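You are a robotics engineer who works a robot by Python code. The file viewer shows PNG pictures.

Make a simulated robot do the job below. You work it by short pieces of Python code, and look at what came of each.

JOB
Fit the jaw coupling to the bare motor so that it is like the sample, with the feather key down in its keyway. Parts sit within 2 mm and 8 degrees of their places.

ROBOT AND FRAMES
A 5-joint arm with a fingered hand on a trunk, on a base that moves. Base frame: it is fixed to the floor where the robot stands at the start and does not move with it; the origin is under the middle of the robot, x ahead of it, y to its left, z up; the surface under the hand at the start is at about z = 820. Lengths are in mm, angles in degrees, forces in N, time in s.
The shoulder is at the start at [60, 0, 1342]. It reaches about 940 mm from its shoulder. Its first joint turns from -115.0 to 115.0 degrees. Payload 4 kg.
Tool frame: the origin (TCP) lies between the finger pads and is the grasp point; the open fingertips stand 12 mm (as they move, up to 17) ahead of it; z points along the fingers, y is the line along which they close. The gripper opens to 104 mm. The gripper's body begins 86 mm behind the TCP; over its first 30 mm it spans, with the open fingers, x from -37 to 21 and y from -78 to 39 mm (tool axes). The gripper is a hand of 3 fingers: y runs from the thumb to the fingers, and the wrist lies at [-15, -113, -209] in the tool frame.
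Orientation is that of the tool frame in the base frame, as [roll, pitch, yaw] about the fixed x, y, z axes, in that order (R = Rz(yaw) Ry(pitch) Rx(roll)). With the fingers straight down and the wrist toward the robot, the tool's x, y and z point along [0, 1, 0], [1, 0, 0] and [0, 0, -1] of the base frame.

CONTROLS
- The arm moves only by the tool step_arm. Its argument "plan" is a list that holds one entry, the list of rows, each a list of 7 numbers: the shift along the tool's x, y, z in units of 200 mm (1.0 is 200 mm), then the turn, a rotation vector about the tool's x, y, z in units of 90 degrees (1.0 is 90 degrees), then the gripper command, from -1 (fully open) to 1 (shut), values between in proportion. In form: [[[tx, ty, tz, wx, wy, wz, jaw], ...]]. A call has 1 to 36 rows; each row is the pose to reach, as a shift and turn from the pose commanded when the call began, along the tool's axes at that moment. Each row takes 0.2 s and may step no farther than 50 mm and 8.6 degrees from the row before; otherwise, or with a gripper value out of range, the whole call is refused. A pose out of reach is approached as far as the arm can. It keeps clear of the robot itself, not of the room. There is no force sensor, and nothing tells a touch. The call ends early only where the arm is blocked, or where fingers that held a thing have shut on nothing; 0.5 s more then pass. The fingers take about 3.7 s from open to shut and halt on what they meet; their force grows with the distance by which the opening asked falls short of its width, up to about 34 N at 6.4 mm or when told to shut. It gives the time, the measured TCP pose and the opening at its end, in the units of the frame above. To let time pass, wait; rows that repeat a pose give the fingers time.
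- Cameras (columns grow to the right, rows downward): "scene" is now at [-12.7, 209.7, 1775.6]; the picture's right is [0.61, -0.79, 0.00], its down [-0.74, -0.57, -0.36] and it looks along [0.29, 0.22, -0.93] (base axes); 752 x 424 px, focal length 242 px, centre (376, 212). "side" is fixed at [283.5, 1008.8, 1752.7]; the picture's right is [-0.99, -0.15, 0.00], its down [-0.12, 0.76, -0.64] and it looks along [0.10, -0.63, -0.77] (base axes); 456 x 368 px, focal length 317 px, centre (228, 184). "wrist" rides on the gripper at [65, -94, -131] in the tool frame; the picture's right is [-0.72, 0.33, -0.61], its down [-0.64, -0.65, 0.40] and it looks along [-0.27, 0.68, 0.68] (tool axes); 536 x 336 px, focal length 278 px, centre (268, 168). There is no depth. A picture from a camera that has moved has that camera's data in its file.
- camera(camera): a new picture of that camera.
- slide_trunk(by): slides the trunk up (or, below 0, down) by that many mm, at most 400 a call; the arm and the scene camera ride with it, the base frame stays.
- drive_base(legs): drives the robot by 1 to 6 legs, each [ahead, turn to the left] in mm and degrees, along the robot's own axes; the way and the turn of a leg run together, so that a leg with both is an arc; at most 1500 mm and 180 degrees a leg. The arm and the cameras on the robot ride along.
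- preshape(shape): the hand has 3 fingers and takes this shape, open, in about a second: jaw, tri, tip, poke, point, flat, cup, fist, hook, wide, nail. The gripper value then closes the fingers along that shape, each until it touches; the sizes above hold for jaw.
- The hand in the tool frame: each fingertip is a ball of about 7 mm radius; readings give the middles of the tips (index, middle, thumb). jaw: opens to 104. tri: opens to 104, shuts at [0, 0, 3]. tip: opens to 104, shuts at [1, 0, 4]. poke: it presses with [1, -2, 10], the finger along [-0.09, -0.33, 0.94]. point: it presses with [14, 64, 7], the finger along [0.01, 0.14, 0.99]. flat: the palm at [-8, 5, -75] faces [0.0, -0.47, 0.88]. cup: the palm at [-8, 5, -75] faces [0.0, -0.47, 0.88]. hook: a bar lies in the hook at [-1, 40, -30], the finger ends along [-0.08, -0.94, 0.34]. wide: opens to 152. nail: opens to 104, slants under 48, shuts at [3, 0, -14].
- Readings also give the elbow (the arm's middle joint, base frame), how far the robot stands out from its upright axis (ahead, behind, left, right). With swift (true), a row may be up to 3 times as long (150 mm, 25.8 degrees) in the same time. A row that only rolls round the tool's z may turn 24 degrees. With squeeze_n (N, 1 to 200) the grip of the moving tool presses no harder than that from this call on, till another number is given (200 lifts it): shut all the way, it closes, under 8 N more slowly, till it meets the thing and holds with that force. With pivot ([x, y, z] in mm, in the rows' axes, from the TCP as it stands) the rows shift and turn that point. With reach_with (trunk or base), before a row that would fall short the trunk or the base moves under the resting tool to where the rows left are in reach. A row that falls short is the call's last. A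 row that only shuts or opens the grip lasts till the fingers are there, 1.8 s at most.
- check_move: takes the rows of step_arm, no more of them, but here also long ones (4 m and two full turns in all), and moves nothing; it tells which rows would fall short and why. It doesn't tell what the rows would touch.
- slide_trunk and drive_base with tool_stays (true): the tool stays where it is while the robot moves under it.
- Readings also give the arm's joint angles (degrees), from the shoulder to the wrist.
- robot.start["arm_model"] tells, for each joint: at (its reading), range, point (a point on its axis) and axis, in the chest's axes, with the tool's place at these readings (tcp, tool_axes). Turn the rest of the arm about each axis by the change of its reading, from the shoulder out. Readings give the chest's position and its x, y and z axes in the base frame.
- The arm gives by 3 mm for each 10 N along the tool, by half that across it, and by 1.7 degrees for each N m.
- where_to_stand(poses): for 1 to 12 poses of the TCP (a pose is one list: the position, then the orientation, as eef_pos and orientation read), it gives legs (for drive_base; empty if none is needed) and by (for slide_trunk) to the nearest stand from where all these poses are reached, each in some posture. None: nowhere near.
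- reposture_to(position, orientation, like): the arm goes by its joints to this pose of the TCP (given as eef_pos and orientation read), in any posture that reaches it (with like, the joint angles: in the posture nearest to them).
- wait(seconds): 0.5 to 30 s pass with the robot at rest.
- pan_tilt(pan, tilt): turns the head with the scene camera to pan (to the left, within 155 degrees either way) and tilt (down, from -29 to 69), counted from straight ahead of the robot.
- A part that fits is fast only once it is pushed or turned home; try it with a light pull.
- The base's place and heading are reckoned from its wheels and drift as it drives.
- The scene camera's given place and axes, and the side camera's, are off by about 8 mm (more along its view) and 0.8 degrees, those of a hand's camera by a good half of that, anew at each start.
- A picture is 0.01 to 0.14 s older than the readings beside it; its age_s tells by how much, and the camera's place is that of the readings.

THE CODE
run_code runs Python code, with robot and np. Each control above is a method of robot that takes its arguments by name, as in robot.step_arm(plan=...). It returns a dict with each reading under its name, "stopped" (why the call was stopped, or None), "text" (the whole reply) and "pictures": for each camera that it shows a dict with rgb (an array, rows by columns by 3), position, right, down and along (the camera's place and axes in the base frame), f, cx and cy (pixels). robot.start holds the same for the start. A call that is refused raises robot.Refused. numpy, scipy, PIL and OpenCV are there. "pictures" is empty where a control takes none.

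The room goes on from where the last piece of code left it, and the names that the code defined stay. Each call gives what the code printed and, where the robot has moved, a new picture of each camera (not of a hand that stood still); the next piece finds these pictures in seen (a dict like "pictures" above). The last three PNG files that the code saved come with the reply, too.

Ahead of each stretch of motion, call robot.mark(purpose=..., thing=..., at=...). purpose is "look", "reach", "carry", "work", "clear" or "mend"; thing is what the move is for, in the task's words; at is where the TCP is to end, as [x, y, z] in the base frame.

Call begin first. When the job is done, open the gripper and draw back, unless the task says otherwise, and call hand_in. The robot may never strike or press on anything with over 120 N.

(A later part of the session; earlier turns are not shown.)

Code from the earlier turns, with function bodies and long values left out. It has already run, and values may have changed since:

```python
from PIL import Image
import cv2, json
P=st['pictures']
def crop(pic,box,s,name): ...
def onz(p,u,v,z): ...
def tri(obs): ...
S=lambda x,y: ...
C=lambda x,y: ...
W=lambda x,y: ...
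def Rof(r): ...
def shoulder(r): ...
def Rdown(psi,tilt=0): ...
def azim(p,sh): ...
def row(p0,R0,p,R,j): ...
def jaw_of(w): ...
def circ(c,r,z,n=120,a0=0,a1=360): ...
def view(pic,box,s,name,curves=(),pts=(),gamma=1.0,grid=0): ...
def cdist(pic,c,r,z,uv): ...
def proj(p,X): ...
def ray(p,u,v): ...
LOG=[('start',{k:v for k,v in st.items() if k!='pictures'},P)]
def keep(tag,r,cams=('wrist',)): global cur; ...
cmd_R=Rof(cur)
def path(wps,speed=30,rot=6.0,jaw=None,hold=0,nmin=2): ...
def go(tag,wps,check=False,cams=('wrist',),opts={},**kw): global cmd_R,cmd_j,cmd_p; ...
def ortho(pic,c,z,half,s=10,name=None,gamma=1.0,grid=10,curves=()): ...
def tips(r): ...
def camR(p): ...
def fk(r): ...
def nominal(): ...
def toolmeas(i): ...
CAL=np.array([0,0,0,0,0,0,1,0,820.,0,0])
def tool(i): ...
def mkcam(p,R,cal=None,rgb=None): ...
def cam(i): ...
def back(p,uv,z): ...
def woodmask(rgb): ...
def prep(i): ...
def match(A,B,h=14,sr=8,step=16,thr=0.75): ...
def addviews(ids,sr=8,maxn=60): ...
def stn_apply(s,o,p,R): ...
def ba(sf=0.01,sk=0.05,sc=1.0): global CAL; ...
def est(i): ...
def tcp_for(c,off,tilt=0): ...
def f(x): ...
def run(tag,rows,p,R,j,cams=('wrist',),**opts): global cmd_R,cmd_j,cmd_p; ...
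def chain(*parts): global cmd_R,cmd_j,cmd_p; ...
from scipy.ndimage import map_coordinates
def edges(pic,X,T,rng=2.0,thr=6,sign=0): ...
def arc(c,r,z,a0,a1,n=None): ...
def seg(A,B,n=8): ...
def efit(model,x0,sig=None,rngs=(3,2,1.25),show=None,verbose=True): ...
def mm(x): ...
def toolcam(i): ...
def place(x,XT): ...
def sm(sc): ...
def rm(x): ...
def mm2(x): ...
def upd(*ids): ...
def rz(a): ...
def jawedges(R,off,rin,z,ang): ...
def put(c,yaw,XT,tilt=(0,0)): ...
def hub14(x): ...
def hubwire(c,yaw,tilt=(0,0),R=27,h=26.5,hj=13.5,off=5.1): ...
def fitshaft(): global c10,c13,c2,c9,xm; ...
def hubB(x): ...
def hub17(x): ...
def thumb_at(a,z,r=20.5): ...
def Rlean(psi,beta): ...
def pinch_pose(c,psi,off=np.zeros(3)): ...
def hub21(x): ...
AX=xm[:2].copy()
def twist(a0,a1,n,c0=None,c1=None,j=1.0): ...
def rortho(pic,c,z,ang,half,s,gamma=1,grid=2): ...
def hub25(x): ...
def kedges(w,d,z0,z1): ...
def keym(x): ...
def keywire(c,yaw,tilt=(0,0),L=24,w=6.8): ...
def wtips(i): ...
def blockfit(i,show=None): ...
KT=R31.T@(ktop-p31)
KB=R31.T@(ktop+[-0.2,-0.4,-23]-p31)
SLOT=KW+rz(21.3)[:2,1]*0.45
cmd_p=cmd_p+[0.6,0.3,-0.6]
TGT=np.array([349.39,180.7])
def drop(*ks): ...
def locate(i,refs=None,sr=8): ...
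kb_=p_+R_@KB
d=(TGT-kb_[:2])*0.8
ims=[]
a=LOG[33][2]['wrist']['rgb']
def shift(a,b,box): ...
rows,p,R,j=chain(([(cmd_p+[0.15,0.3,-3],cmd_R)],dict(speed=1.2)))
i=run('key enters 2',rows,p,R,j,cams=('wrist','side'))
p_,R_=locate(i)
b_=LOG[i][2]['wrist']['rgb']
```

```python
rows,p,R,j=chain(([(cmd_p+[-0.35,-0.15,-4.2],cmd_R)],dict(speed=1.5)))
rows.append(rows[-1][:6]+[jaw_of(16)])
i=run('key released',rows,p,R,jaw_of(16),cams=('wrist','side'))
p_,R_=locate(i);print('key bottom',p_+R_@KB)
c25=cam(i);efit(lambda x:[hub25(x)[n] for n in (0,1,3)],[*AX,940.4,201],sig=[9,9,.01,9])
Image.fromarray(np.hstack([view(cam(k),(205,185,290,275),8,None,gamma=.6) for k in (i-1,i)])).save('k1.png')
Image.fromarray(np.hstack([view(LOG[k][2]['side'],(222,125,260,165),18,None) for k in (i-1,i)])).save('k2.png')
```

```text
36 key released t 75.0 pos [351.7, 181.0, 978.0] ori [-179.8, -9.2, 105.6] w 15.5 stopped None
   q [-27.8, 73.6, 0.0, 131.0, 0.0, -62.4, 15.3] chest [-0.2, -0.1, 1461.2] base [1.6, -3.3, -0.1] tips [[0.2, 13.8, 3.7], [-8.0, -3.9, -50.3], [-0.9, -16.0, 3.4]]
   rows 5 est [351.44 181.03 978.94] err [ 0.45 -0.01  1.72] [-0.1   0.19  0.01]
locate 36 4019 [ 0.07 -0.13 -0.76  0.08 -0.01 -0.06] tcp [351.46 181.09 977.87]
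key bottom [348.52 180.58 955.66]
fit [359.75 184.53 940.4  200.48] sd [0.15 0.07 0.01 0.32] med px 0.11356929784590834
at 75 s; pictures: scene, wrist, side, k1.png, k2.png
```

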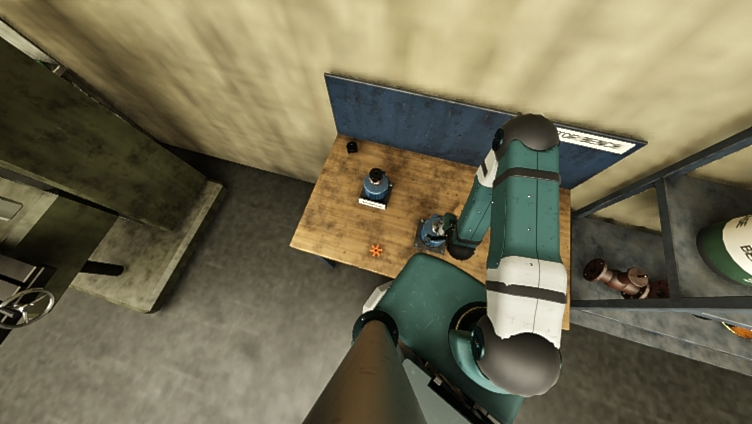

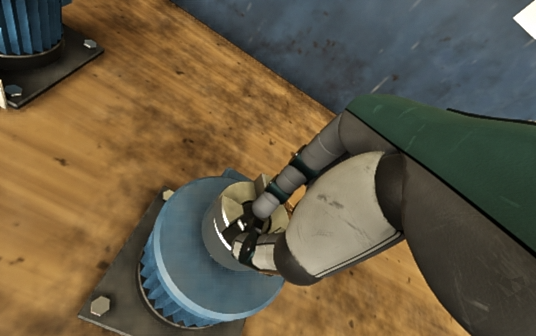

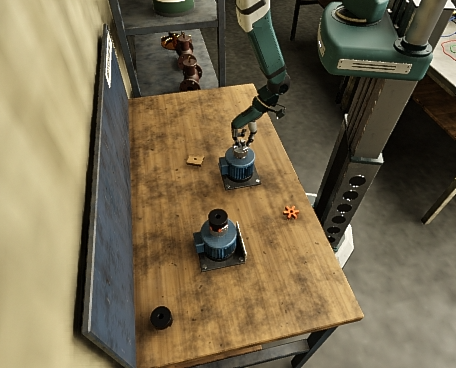

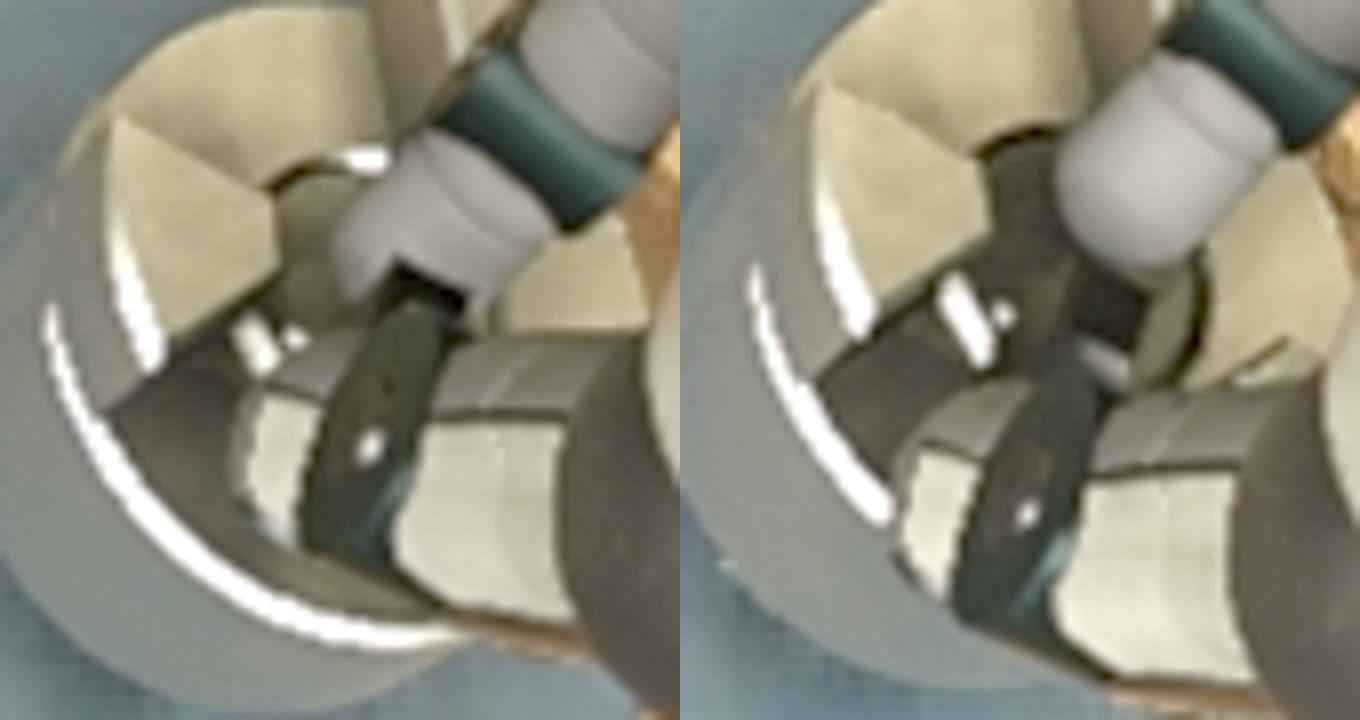

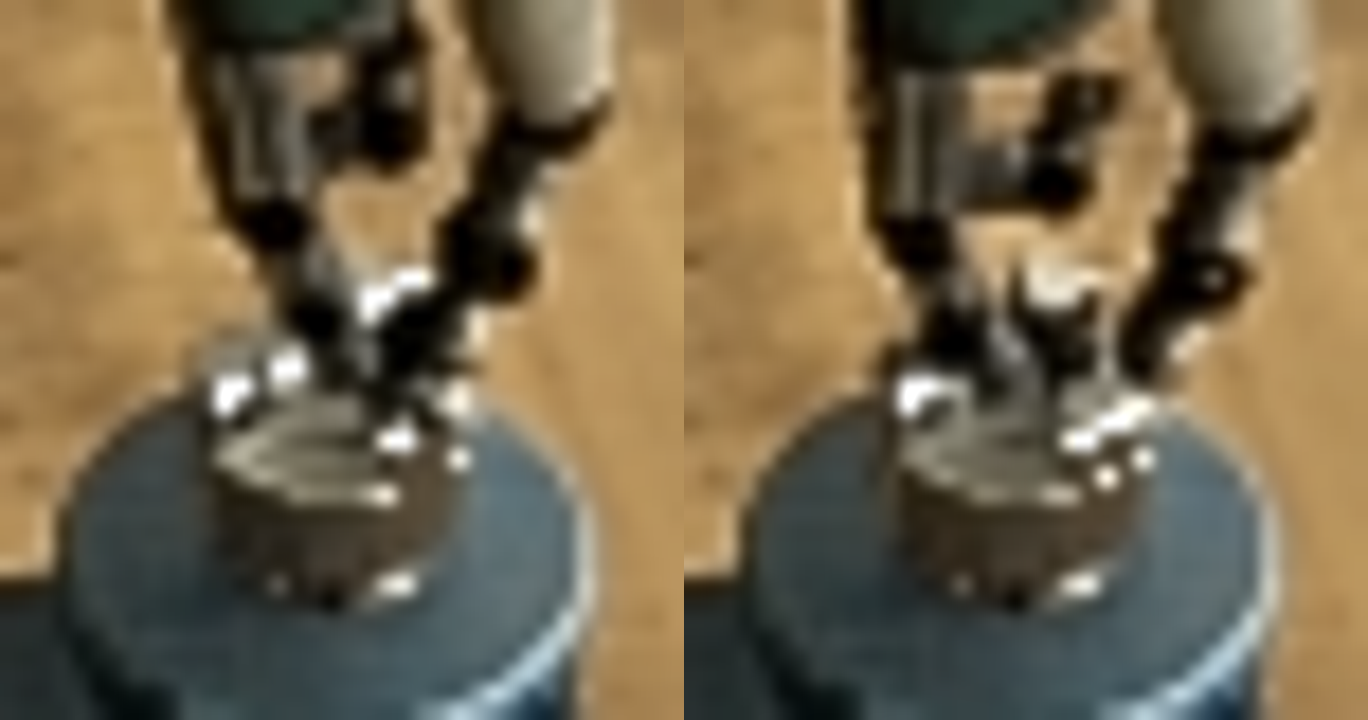

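```python
cmd_p=cmd_p+[0.6,0.1,0.5]
IX=np.array([0.2,13.9,3.8])
def index_at(z,xy=(349.4,180.75)): return pinch_pose([*xy,z],21,IX)[:2]
robot.mark(purpose='work',thing='feather key',at=index_at(971)[0].round(1).tolist())
rows,p,R,j=chain(([(cmd_p+[0,0,13],cmd_R),((cmd_p+index_at(990)[0])/2+[0,0,10],cmd_R),index_at(989)],dict(speed=6)))
print(robot.check_move(plan=[rows])['text'])
i=run('over key top',rows,p,R,j,cams=('wrist','side'))
p_,R_=locate(i);print(wtips(i))
view(cam(i),(205,165,300,265),9,'k1.png',keywire([349.4,180.8,978.5],21,L=12,w=6.5),pts=wtips(i)[[0,2]],gamma=.6);
```

```text
every row is in reach
fingertips at the last pose, as now bent (base frame): [[350.0, 181.0, 989.0], [338.0, 162.0, 1042.0], [322.0, 171.0, 990.0]]
37 over key top t 76.9 pos [337.1, 175.7, 991.5] ori [-179.7, -5.9, 110.8] w 16.9 stopped None
   q [-28.7, 71.2, 0.0, 135.0, 0.0, -63.3, 9.9] chest [-0.1, 0.0, 1461.2] base [1.6, -3.3, -0.1] tips [[0.5, 14.2, 4.3], [-8.8, -3.5, -47.1], [-0.9, -16.0, 3.4]]
   rows 7 est [336.69 174.89 992.81] err [ 0.06 -0.33  0.05] [-0.    0.25 -0.16]
locate 37 3874 [-1.15  0.47  0.51 -0.02  0.02  0.02] tcp [336.02 175.39 992.68]
[[ 348.93  181.32  988.38]
 [ 337.8   161.49 1038.63]
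 [ 321.25  169.18  989.27]]
at 77 s; pictures: scene, wrist, side, k1.png
```

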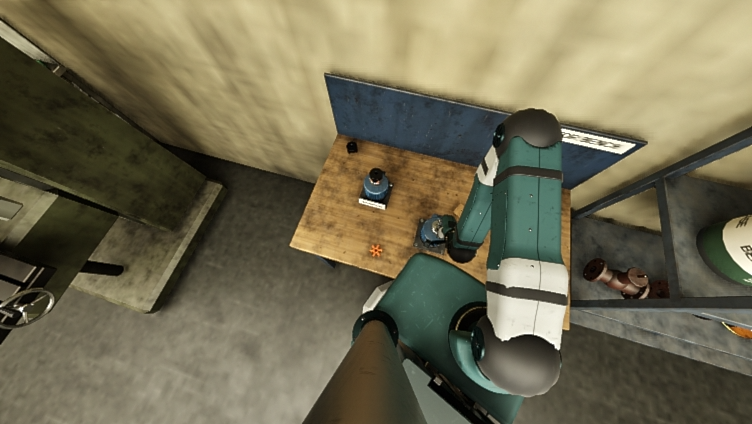

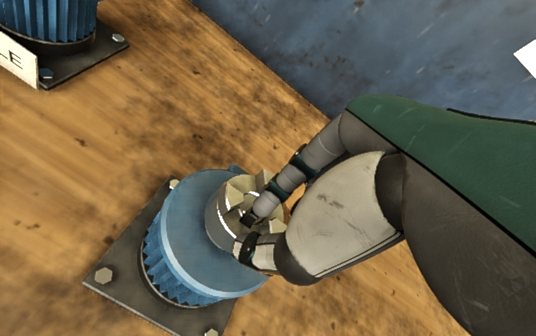

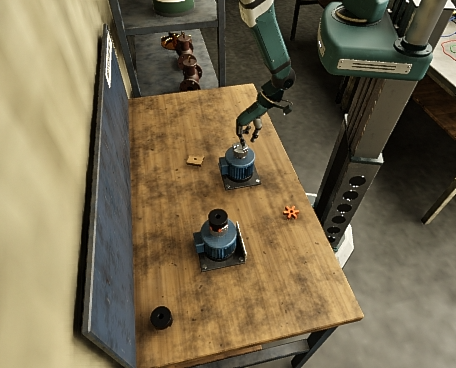

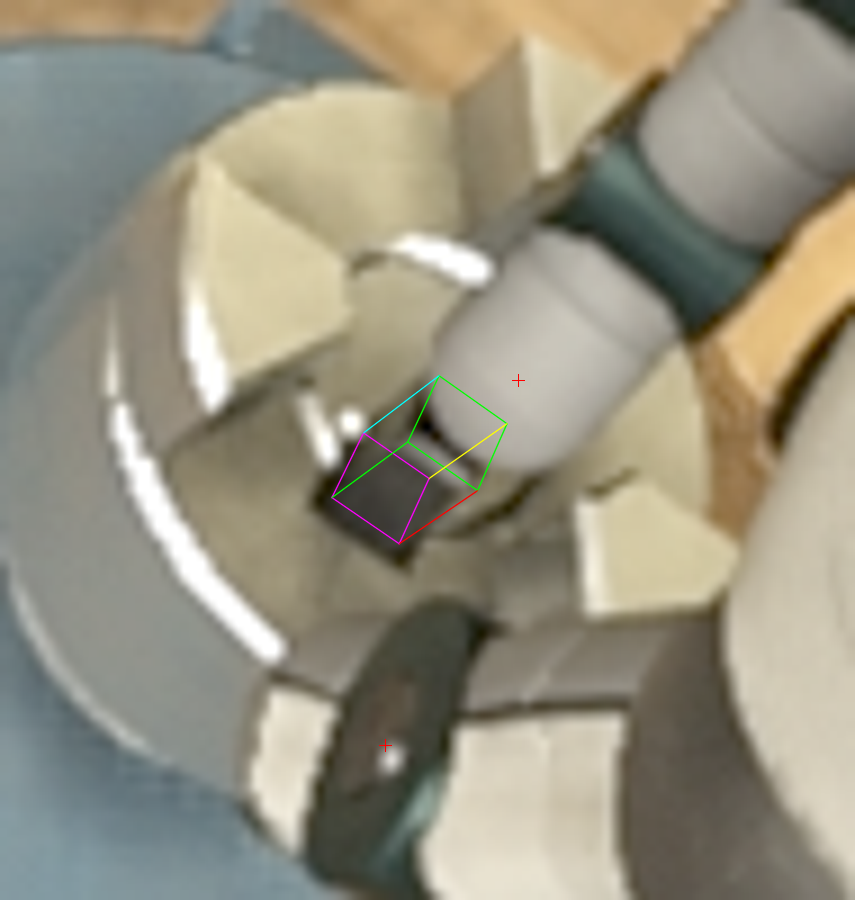

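```python
rows,p,R,j=chain(([(cmd_p+[0.3,-0.4,-3],cmd_R),(cmd_p+[0.3,-0.4,-18.5],cmd_R)],dict(speed=2.5)))
i=run('press key',rows,p,R,j,cams=('wrist','side'))
p_,R_=locate(i);print(wtips(i))
view(cam(i),(215,160,310,260),9,'k1.png',pts=wtips(i)[[0,2]],gamma=.6);
```

```text
38 press key t 79.1 pos [338.1, 175.7, 975.1] ori [-180.0, -5.9, 110.7] w 16.9 stopped None
   q [-28.6, 74.4, 0.0, 132.2, 0.0, -64.0, 9.8] chest [-0.2, -0.3, 1461.3] base [1.6, -3.3, -0.1] tips [[1.0, 14.7, 4.4], [-8.8, -3.5, -47.1], [-0.9, -16.0, 3.4]]
   rows 10 est [337.85 175.36 976.56] err [0.91 0.54 2.3 ] [ 0.02  0.02 -0.23]
locate 38 3776 [ 0.16 -0.02 -0.81  0.03  0.05 -0.01] tcp [337.89 175.42 975.51]
[[ 351.12  181.98  971.22]
 [ 339.49  161.46 1021.45]
 [ 323.12  169.24  972.05]]
at 79 s; pictures: scene, wrist, side, k1.png
```

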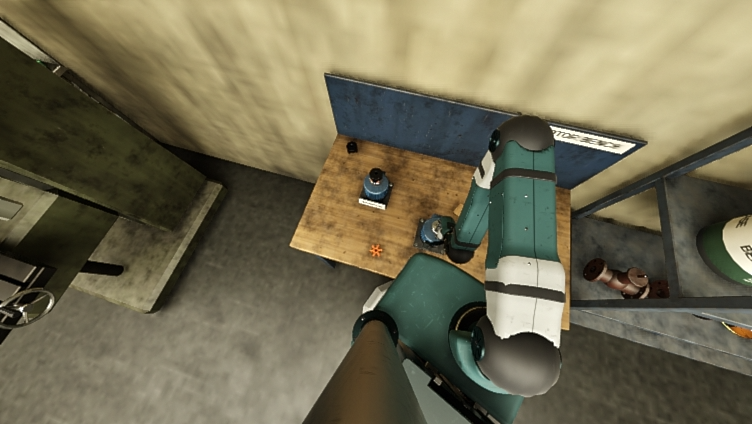

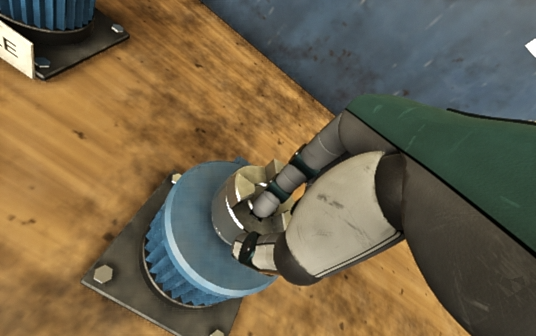

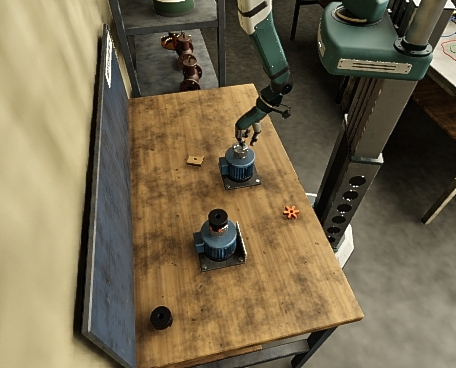

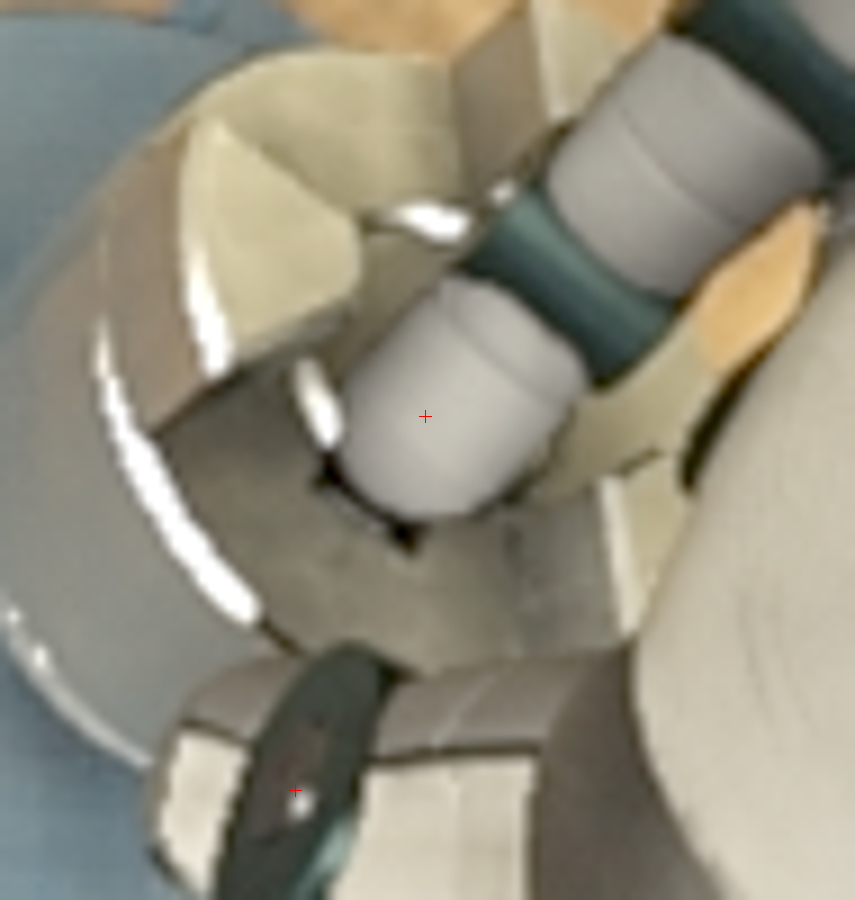

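```python
rows,p,R,j=chain(([(cmd_p+[-2.0,-1.2,-1.5],cmd_R),(cmd_p+[-2.4,-1.4,-5.5],cmd_R)],dict(speed=2,hold=1)))
i=run('press key home',rows,p,R,j)
p_,R_=locate(i);print(wtips(i))
robot.mark(purpose='clear',thing='feather key',at=[340,180,1012])
rows,p,R,j=chain(([(cmd_p+[1,0.5,15],cmd_R),((340,184,1012),0)],dict(speed=12)))
i=run('off key',rows,p,R,j,cams=('wrist','side','scene'))
p_,R_=locate(i)
Image.fromarray(np.hstack([view(cam(k),(190,165,300,275),6,None,gamma=.6) for k in (i-1,i)])).save('k1.png')
Image.fromarray(np.hstack([rortho(cam(k),SLOT,965.5,21.3,10,30,gamma=.6) for k in (32,i)])).save('k2.png');print(rz(-21.3)@(cam(i)['position']-[*SLOT,965.5]))
```

```text
39 press key home t 80.8 pos [337.4, 174.6, 975.1] ori [179.2, -6.0, 110.8] w 16.1 stopped None
   q [-28.6, 75.1, 0.0, 132.4, 0.0, -65.6, 9.9] chest [-1.2, -0.1, 1460.8] base [1.6, -3.3, -0.1] tips [[0.3, 15.8, 3.8], [-8.8, -3.5, -47.1], [-0.9, -16.0, 3.4]]
   rows 6 est [336.38 174.74 975.51] err [1.85 1.32 6.75] [ 0.42 -0.67 -0.21]
locate 39 3750 [-0.07  0.23  0.06  0.08 -0.05 -0.02] tcp [336.74 175.05 975.28]
[[ 351.32  181.32  971.77]
 [ 337.7   160.73 1021.13]
 [ 322.02  168.9   971.57]]
40 off key t 82.2 pos [342.0, 184.1, 1011.1] ori [-179.8, -0.2, 120.4] w 14.6 stopped None
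   q [-30.7, 66.3, 0.0, 136.6, 0.0, -59.9, 0.4] chest [0.5, -0.3, 1460.1] base [1.6, -3.3, -0.1] tips [[0.3, 15.8, 3.8], [-8.8, -3.5, -47.1], [-0.9, -16.0, 3.4]]
   rows 5 est [ 340.74  183.97 1012.07] err [ 0.74 -0.03  0.07] [ 0.07  0.21 -0.3 ]
locate 40 3739 [-0.4   0.21  0.01  0.08 -0.07 -0.04] tcp [ 340.31  184.18 1011.79]
[-107.65   53.52  176.59]
at 82 s; pictures: scene, wrist, side, k1.png, k2.png
```

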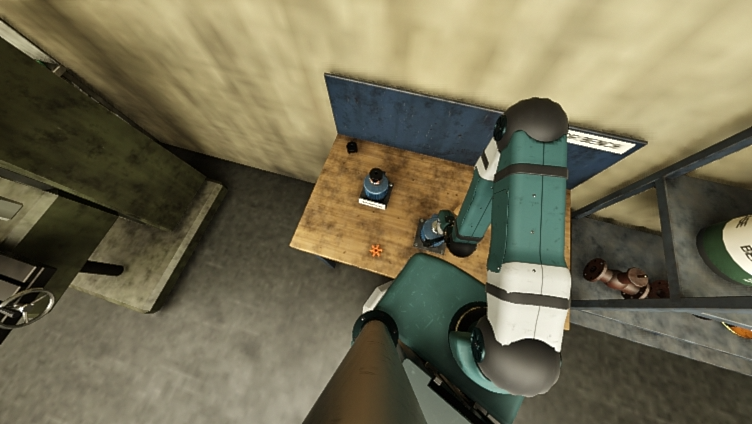

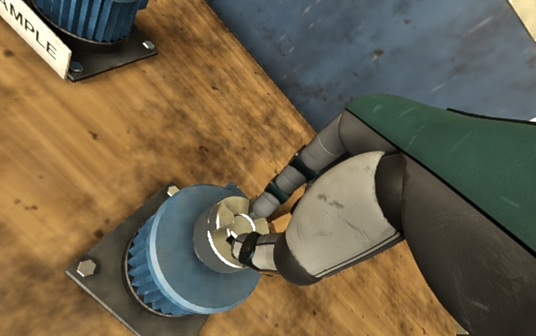

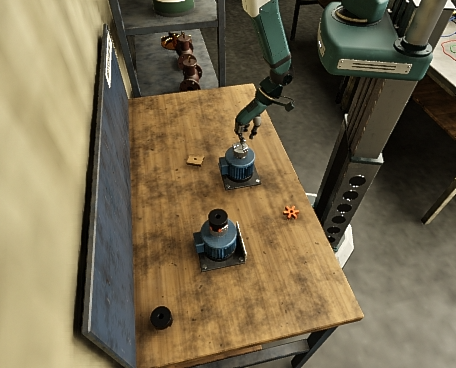

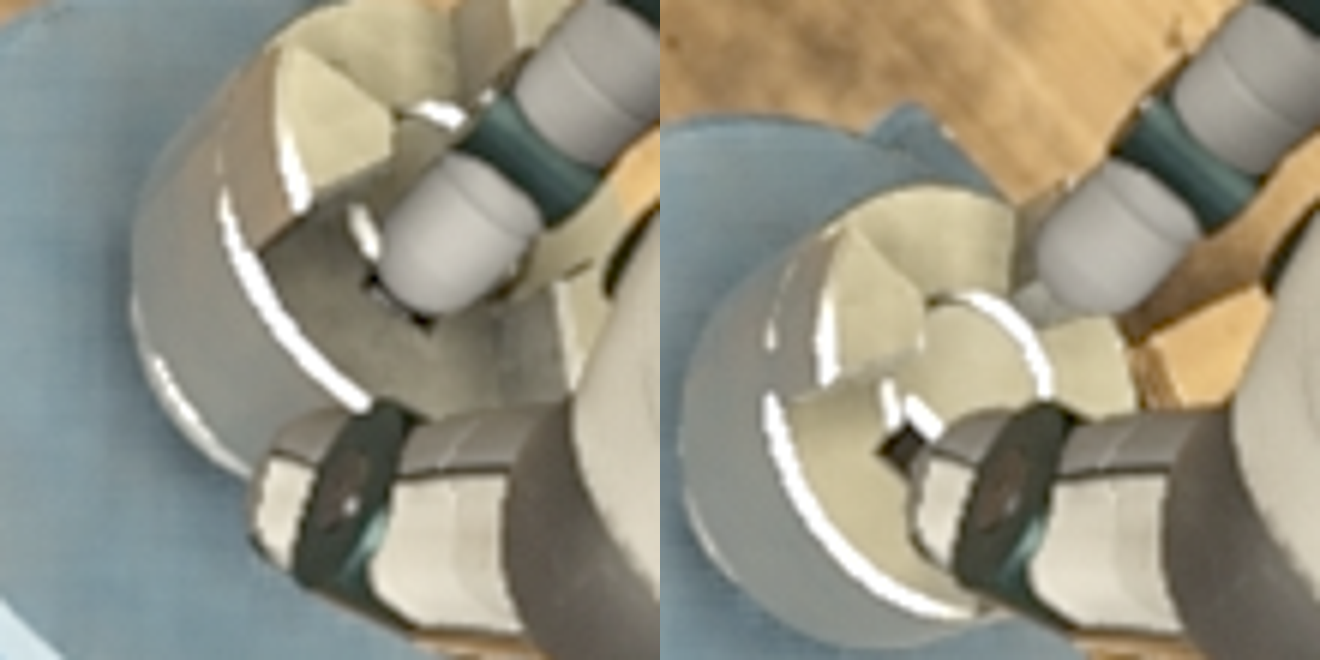

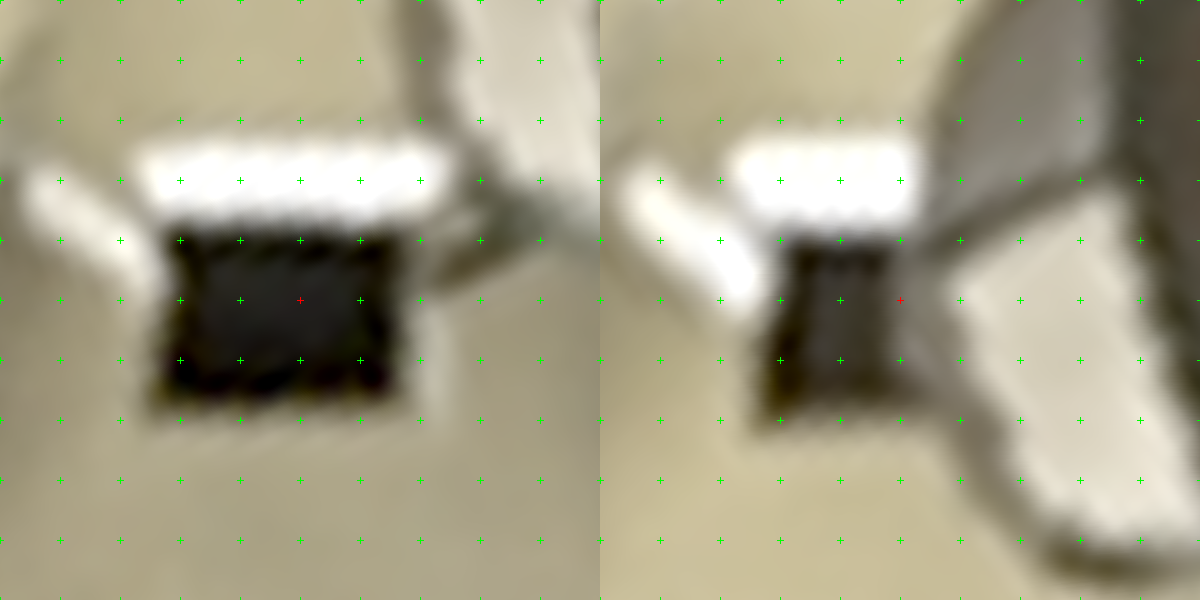

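```python
def avgpic(name,n=6):
    ps=[robot.camera(camera=name)['pictures'][name] for _ in range(n)]
    return dict(ps[0],rgb=np.mean([p['rgb'] for p in ps],0).round().astype(np.uint8))
sA=avgpic('side');cA=avgpic('scene')
Image.fromarray(np.hstack([view(sA,(143,299,179,335),16,None,gamma=.45),view(P['scene'],(337,120,361,144),24,None,gamma=.45),view(cA,(340,136,364,160),24,None,gamma=.45)])).save('k1.png')
view(cA,(180,130,480,400),4,'k2.png',gamma=.6)
view(sA,(200,180,456,368),5,'k3.png',gamma=.6);
for k in range(len(LOG)):
    u=proj(cam(k),[497,760,840])
    if 0<u[0]<536 and 0<u[1]<336: print(k,u)
```

```text
0 [51.21 55.9 ]
1 [ 23.29 106.23]
at 82 s; pictures: k1.png, k2.png, k3.png
```

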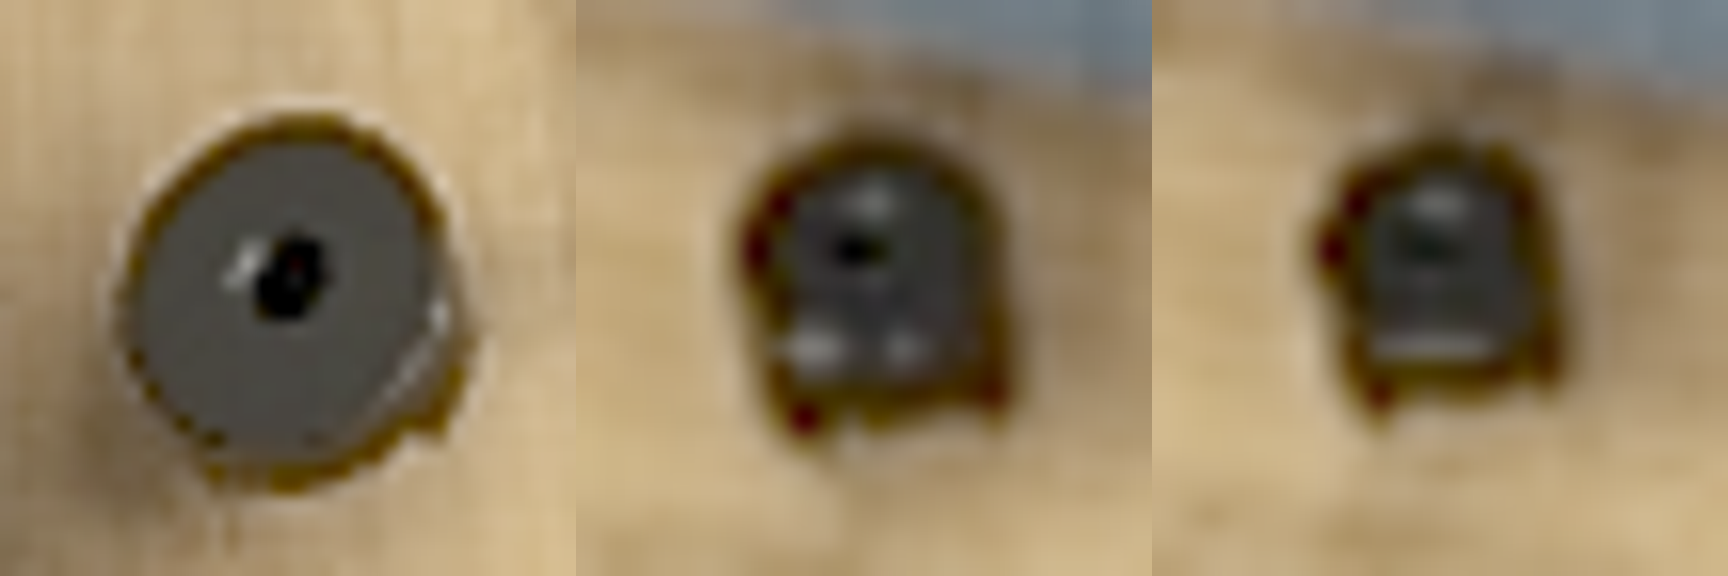

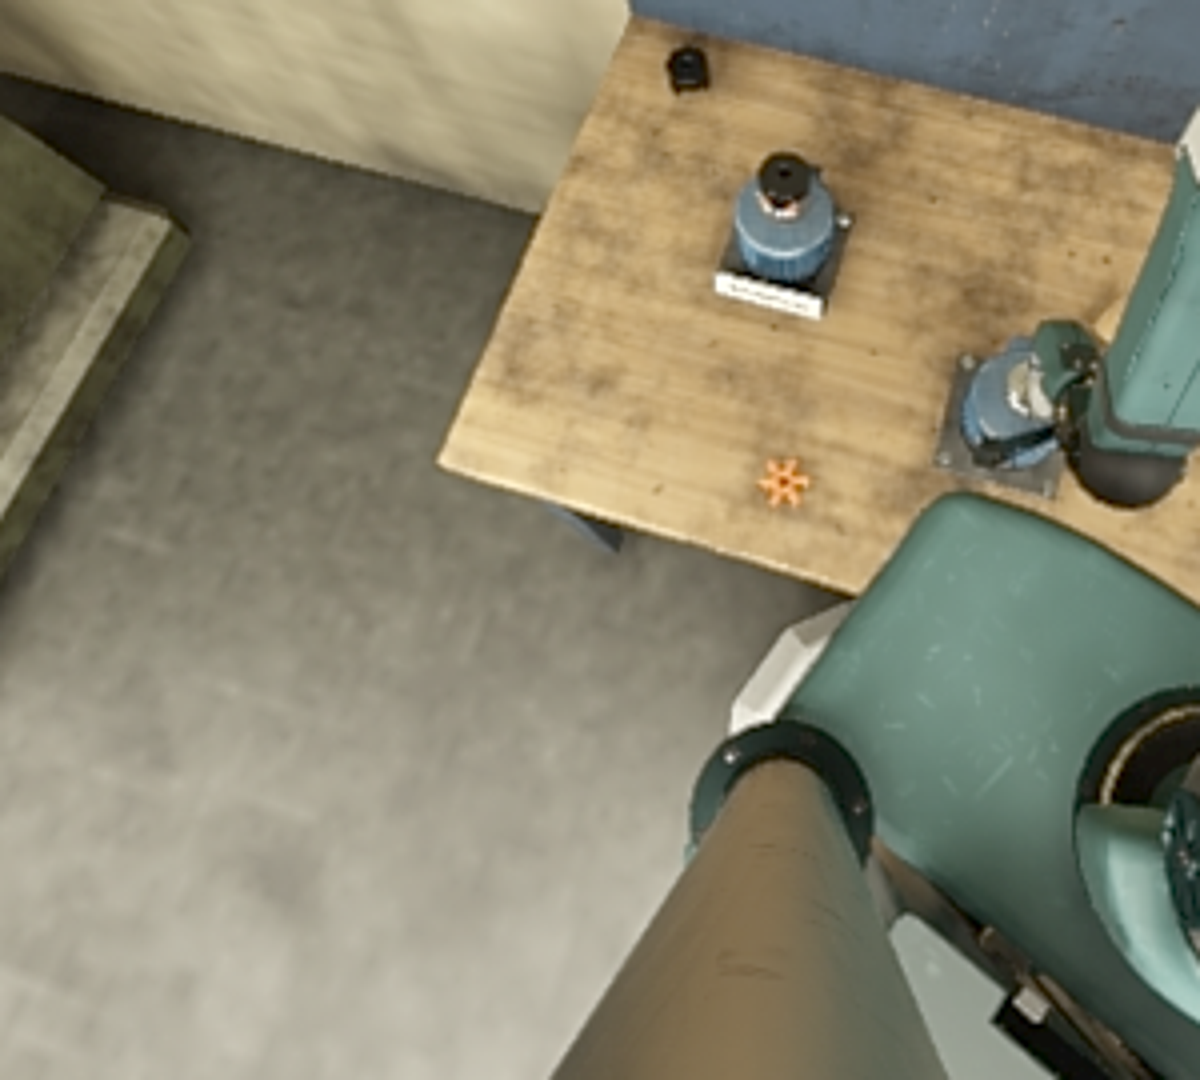

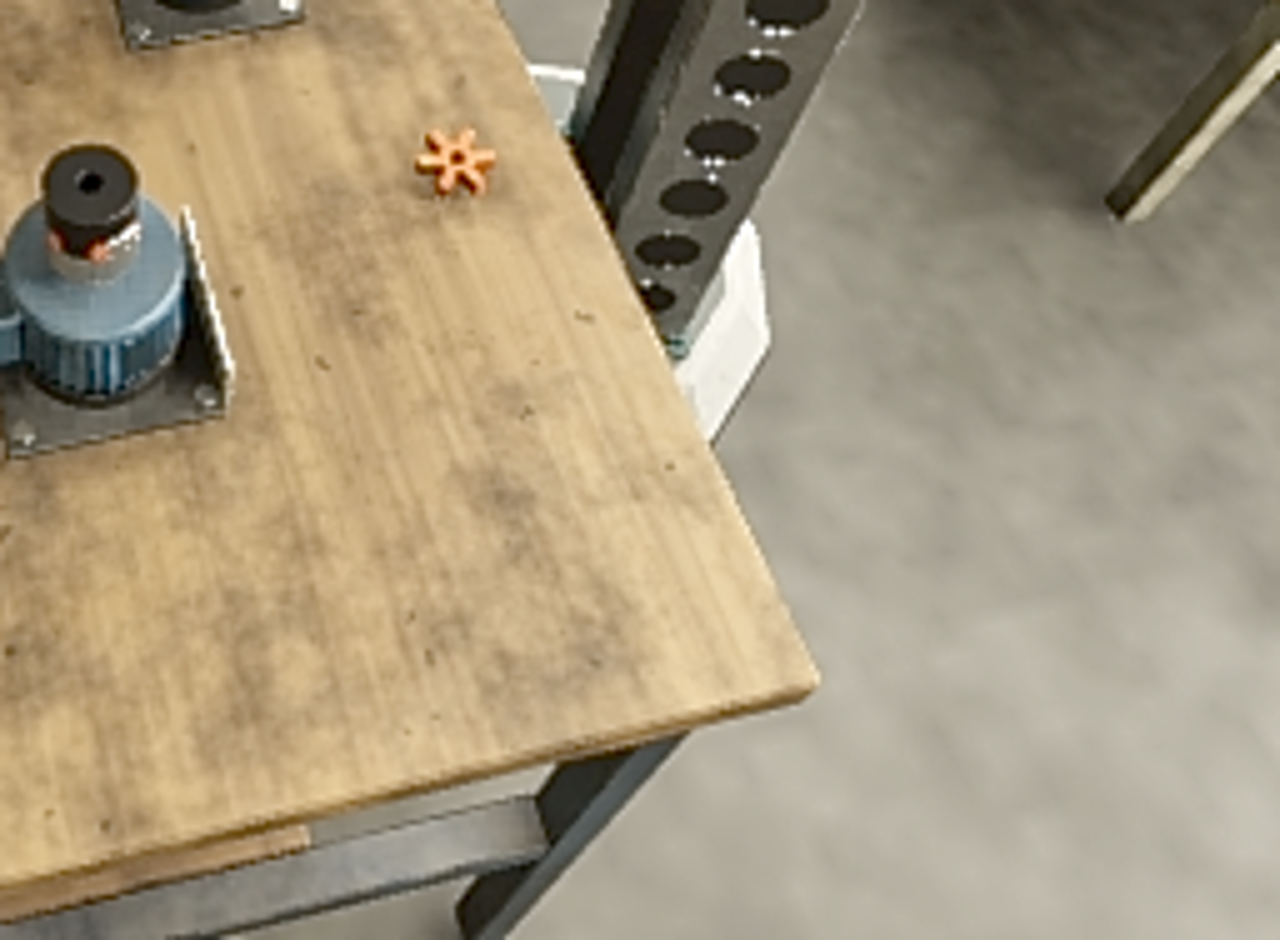

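```python
bc=onz(sA,143+288/16,299+278/16,858);print('black centre (side)',bc,'spider (side)',onz(sA,*S(806,558)[1:],834),'sample',onz(sA,*S(439,580)[1:],1004))
for x,y in ((438,433),(203,485)):
    q=onz(sA,143+x/16,299+y/16,821)-bc;print(q,np.hypot(*q[:2]),np.degrees(np.arctan2(q[1],q[0])))
bs=onz(P['scene'],337+(862-576)/24,120+240/24,858);print('scene',bs)
for x,y in ((805,450),(1000,428)):
    q=onz(P['scene'],337+(x-576)/24,120+y/24,821)-bs;print(q,np.hypot(*q[:2]),np.degrees(np.arctan2(q[1],q[0])))
print('leg',onz(cA,180+620/4,130+550/4,0),onz(sA,200+457/5,180+915/5,0),'shelf corner',onz(sA,200+308/5,180+828/5,200))
print('base',[onz(cA,180+x/4,130+y/4,200) for x,y in ((735,705),(785,630),(850,600))],[onz(sA,200+x/5,180+y/5,200) for x,y in ((752,222),(770,330),(712,440))])
print('other bench leg',onz(sA,200+1120/5,180+220/5,0),'its top corner',onz(sA,256+505/3,205/3,800),'machine',onz(cA,180+190/4,130+240/4,0))
print('column',[onz(sA,256+x/3,y/3,900) for x,y in ((285,475),(380,487))])
c5,c6,c8=cam(5),cam(6),cam(8)
def armedges(ang,w,z,r0=14,r1=25): Q=rz(ang);return seg(Q@[r0,w/2,z],Q@[r1,w/2,z],7),seg(Q@[r0,-w/2,z],Q@[r1,-w/2,z],7)
def spider_model(c,cen,yaw,w,Rr,th,tilt=(0,0),skip=()):
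    """silhouette edges; cen = centre of the bottom face"""
    out=[];v=rz(-yaw)@(c['position']-cen)
    for k in range(6):
        a=60*k;Q=rz(a);u=Q.T@v
        if k in skip: continue
        if u[1]<-12: out.append(armedges(a,w,th)[0])
        if u[1]>12: out.append(armedges(a,w,th)[1])
        if u[0]<10: out.append(seg(Q@[Rr,-2.5,th],Q@[Rr,2.5,th],4))
    return [(c,*put(cen,yaw,e,tilt)) for e in out]
def sp(x): return sum([spider_model(c,np.array([x[0],x[1],CAL[8]]),*x[2:6]) for c in (cam3,c5,c8)],[])
cam3=cam(3)
xs=efit(sp,[157.5,342.9,12,8.5,27,13],rngs=(3,2,1.25),show='s1.png')
```

```text
black centre (side) [504.56 767.51 858.  ] spider (side) [159.89 349.56 834.  ] sample [ 387.37  517.9  1004.  ]
[-23.99  11.25 -37.  ] 26.49551723262038 154.86369626975568
[ 13.88  25.62 -37.  ] 29.13952781015333 61.5467992683369
scene [517.63 780.44 858.  ]
[-25.31  -1.38 -37.  ] 25.3462375121235 -176.88335043733642
[  2.67 -28.78 -37.  ] 28.90388902679591 -84.69461873227992
leg [ 12.99 629.18   0.  ] [ 24.27 653.03   0.  ] shelf corner [187.16 644.36 200.  ]
base [array([-62.52, 272.07, 200.  ]), array([ 79.99, 279.19, 200.  ]), array([185.78, 221.89, 200.  ])] [array([-263.71,  -66.94,  200.  ]), array([-270.37,   72.14,  200.  ]), array([-197.92,  212.58,  200.  ])]
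other bench leg [-806.57 -280.49    0.  ] its top corner [-553.64 -759.45  800.  ] machine [ -59.12 1808.2     0.  ]
column [array([-45.97, 120.78, 900.  ]), array([-159.67,  124.24,  900.  ])]
fit [158.09 345.09  12.65   7.31  27.15  10.69] sd [0.12 0.36 0.09 0.43 0.17 0.37] med px 0.12443455052221686
at 82 s; pictures: none, as the robot has not moved
```

```python
NV=rz(21)[:2,0];TV=rz(21)[:2,1]
for k in (0,1,2,40):
    c=cam(k);h=c['rgb'].astype(float);out=[]
    for t in (300,400,500,600):
        ns=np.arange(770,870,1.);X=np.c_[ns[:,None]*NV+t*TV,np.full(len(ns),CAL[8])];uv=proj(c,X)-.5
        if uv.min()<0: continue
        v=map_coordinates(h[...,0]-h[...,2],[uv[:,1],uv[:,0]],order=1);out.append((t,ns[np.argmax(v<(v[:15].mean()+v[-15:].mean())/2)],round(v[:15].mean()),round(v[-15:].mean())))
    print(k,out)
BLK=np.array([502,762.]);print('black n,t',BLK@NV,BLK@TV)
SPI=xs[:2]
for s_ in ((-40,320),(-55,315),(-70,310),(-85,305),(-100,295)):
    s3=np.array([*s_,0.]);a1,a2,a3=azim(SPI,s3),azim(AX,s3),azim(BLK,s3)
    print(s_,'n',round(s3[:2]@NV),'spider',round(a1,1),round(np.linalg.norm(SPI-s_)),'shaft',round(a2,1),'d',round(a2-a1,1),'black',round(a3,1),round(np.linalg.norm(BLK-s_)))
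print(robot.where_to_stand(poses=[[502,762,850,180,0,127.0]])['text'])
```

```text
0 [(300, np.float64(819.0), 96, -17), (400, np.float64(819.0), 110, -13), (500, np.float64(825.0), 47, -21), (600, np.float64(781.0), 39, 25)]
1 [(300, np.float64(819.0), 92, -22), (400, np.float64(821.0), 105, -17), (500, np.float64(828.0), 14, -26), (600, np.float64(823.0), 77, -29)]
2 [(300, np.float64(818.0), 100, -20)]
40 [(300, np.float64(818.0), 100, -20)]
black n,t 741.7337516551141 531.487574319127
(-40, 320) n 77 spider 2.9 200 shaft -20.8 d -23.7 black 38.0 699
(-55, 315) n 62 spider 4.0 215 shaft -19.5 d -23.5 black 37.5 714
(-70, 310) n 46 spider 5.0 231 shaft -18.2 d -23.3 black 37.1 729
(-85, 305) n 30 spider 5.9 246 shaft -17.1 d -22.9 black 36.7 744
(-100, 295) n 12 spider 7.7 263 shaft -15.4 d -23.1 black 36.7 762
legs: [[0.0, -76.0], [-309.2, 0.0], [0.0, 106.0]]
by: -400.0
at 82 s; pictures: scene, wrist, side
```

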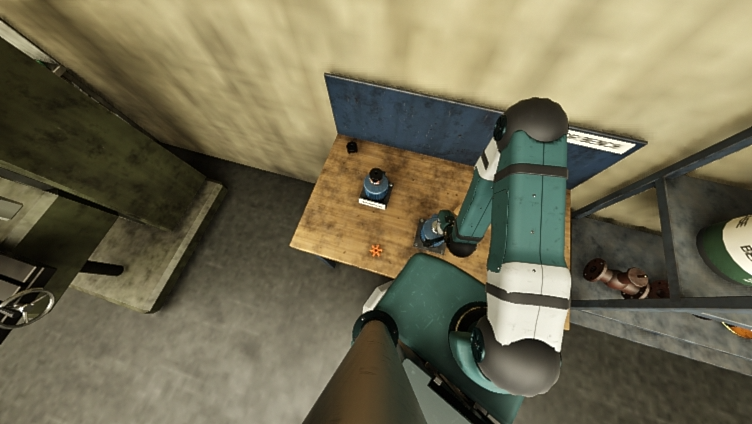

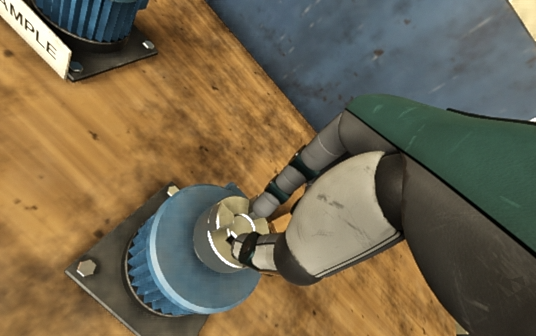

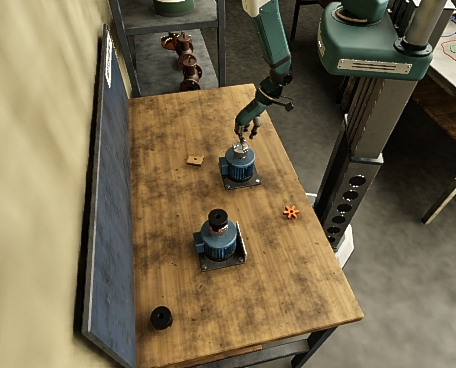

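```python
robot.mark(purpose='clear',thing='feather key',at=[325,178,1022])
rows,p,R,j=chain(([((325,178,1022),0)],dict(speed=4,jaw=jaw_of(74))))
print(robot.check_move(plan=[rows])['text'])
i=run('clear',rows,p,R,j)
drop(29,30,31,15,19)
upd(i)
Image.fromarray(np.hstack([rortho(cam(k),SLOT,965.5,21.3,10,30,gamma=.5) for k in (32,i)])).save('k2.png');print(rz(-21.3)@(cam(i)['position']-[*SLOT,965.5]))
view(cam(i),(190,175,300,275),9,'k1.png',gamma=.7);
```

```text
every row is in reach
fingertips at the last pose, as now bent (base frame): [[339.0, 186.0, 1018.0], [327.0, 169.0, 1069.0], [312.0, 170.0, 1019.0]]
41 clear t 83.9 pos [326.4, 178.2, 1023.1] ori [-179.8, -0.2, 120.8] w 72.8 stopped None
   q [-31.2, 65.4, 0.0, 139.8, 0.0, -62.1, 0.4] chest [0.6, -0.5, 1460.1] base [1.6, -3.3, -0.1] tips [[-0.4, 43.8, 3.7], [-9.2, -2.7, -47.6], [0.3, -45.1, 3.0]]
   rows 6 est [ 325.96  178.44 1022.43] err [0.96 0.44 0.43] [ 0.09  0.24 -0.29]
{(0, 41): 40, (1, 41): 40, (2, 41): 40, (3, 41): 13, (4, 41): 4, (5, 41): 4, (6, 41): 4, (7, 41): 4, (8, 41): 4, (9, 41): 40, (12, 41): 40, (13, 41): 40, (14, 41): 13, (17, 41): 40, (20, 41): 40, (21, 41): 40, (22, 41): 40, (24, 41): 40, (25, 41): 40, (27, 41): 40, (28, 41): 40, (32, 41): 40}
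cal [-3.0, 1.371, 0.771, 0.256, 0.156, 0.468, 1.0, 0.0, 821.523, -0.038, 0.052] 
sd [0.361, 0.492, 0.622, 0.055, 0.047, 0.053, 0.0, 0.0, 0.79, 0.165, 0.15] 
med err 0.06473112364678775 tips [[0.7, -0.0], [-0.4, 0.6], [1.0, 0.4], [0.0, -0.7]] {0: array([0., 0., 0.])}
last pose corr [[ 1.   -0.62  0.51  0.04 -0.01 -0.08]
 [ 0.06 -0.19  0.18 -0.    0.02  0.06]
 [ 0.14 -0.28 -1.14 -0.01  0.   -0.02]
 [-0.19  0.34 -0.81  0.06 -0.08  0.05]]
[-123.67   52.82  186.82]
at 84 s; pictures: scene, wrist, side, k2.png, k1.png
```

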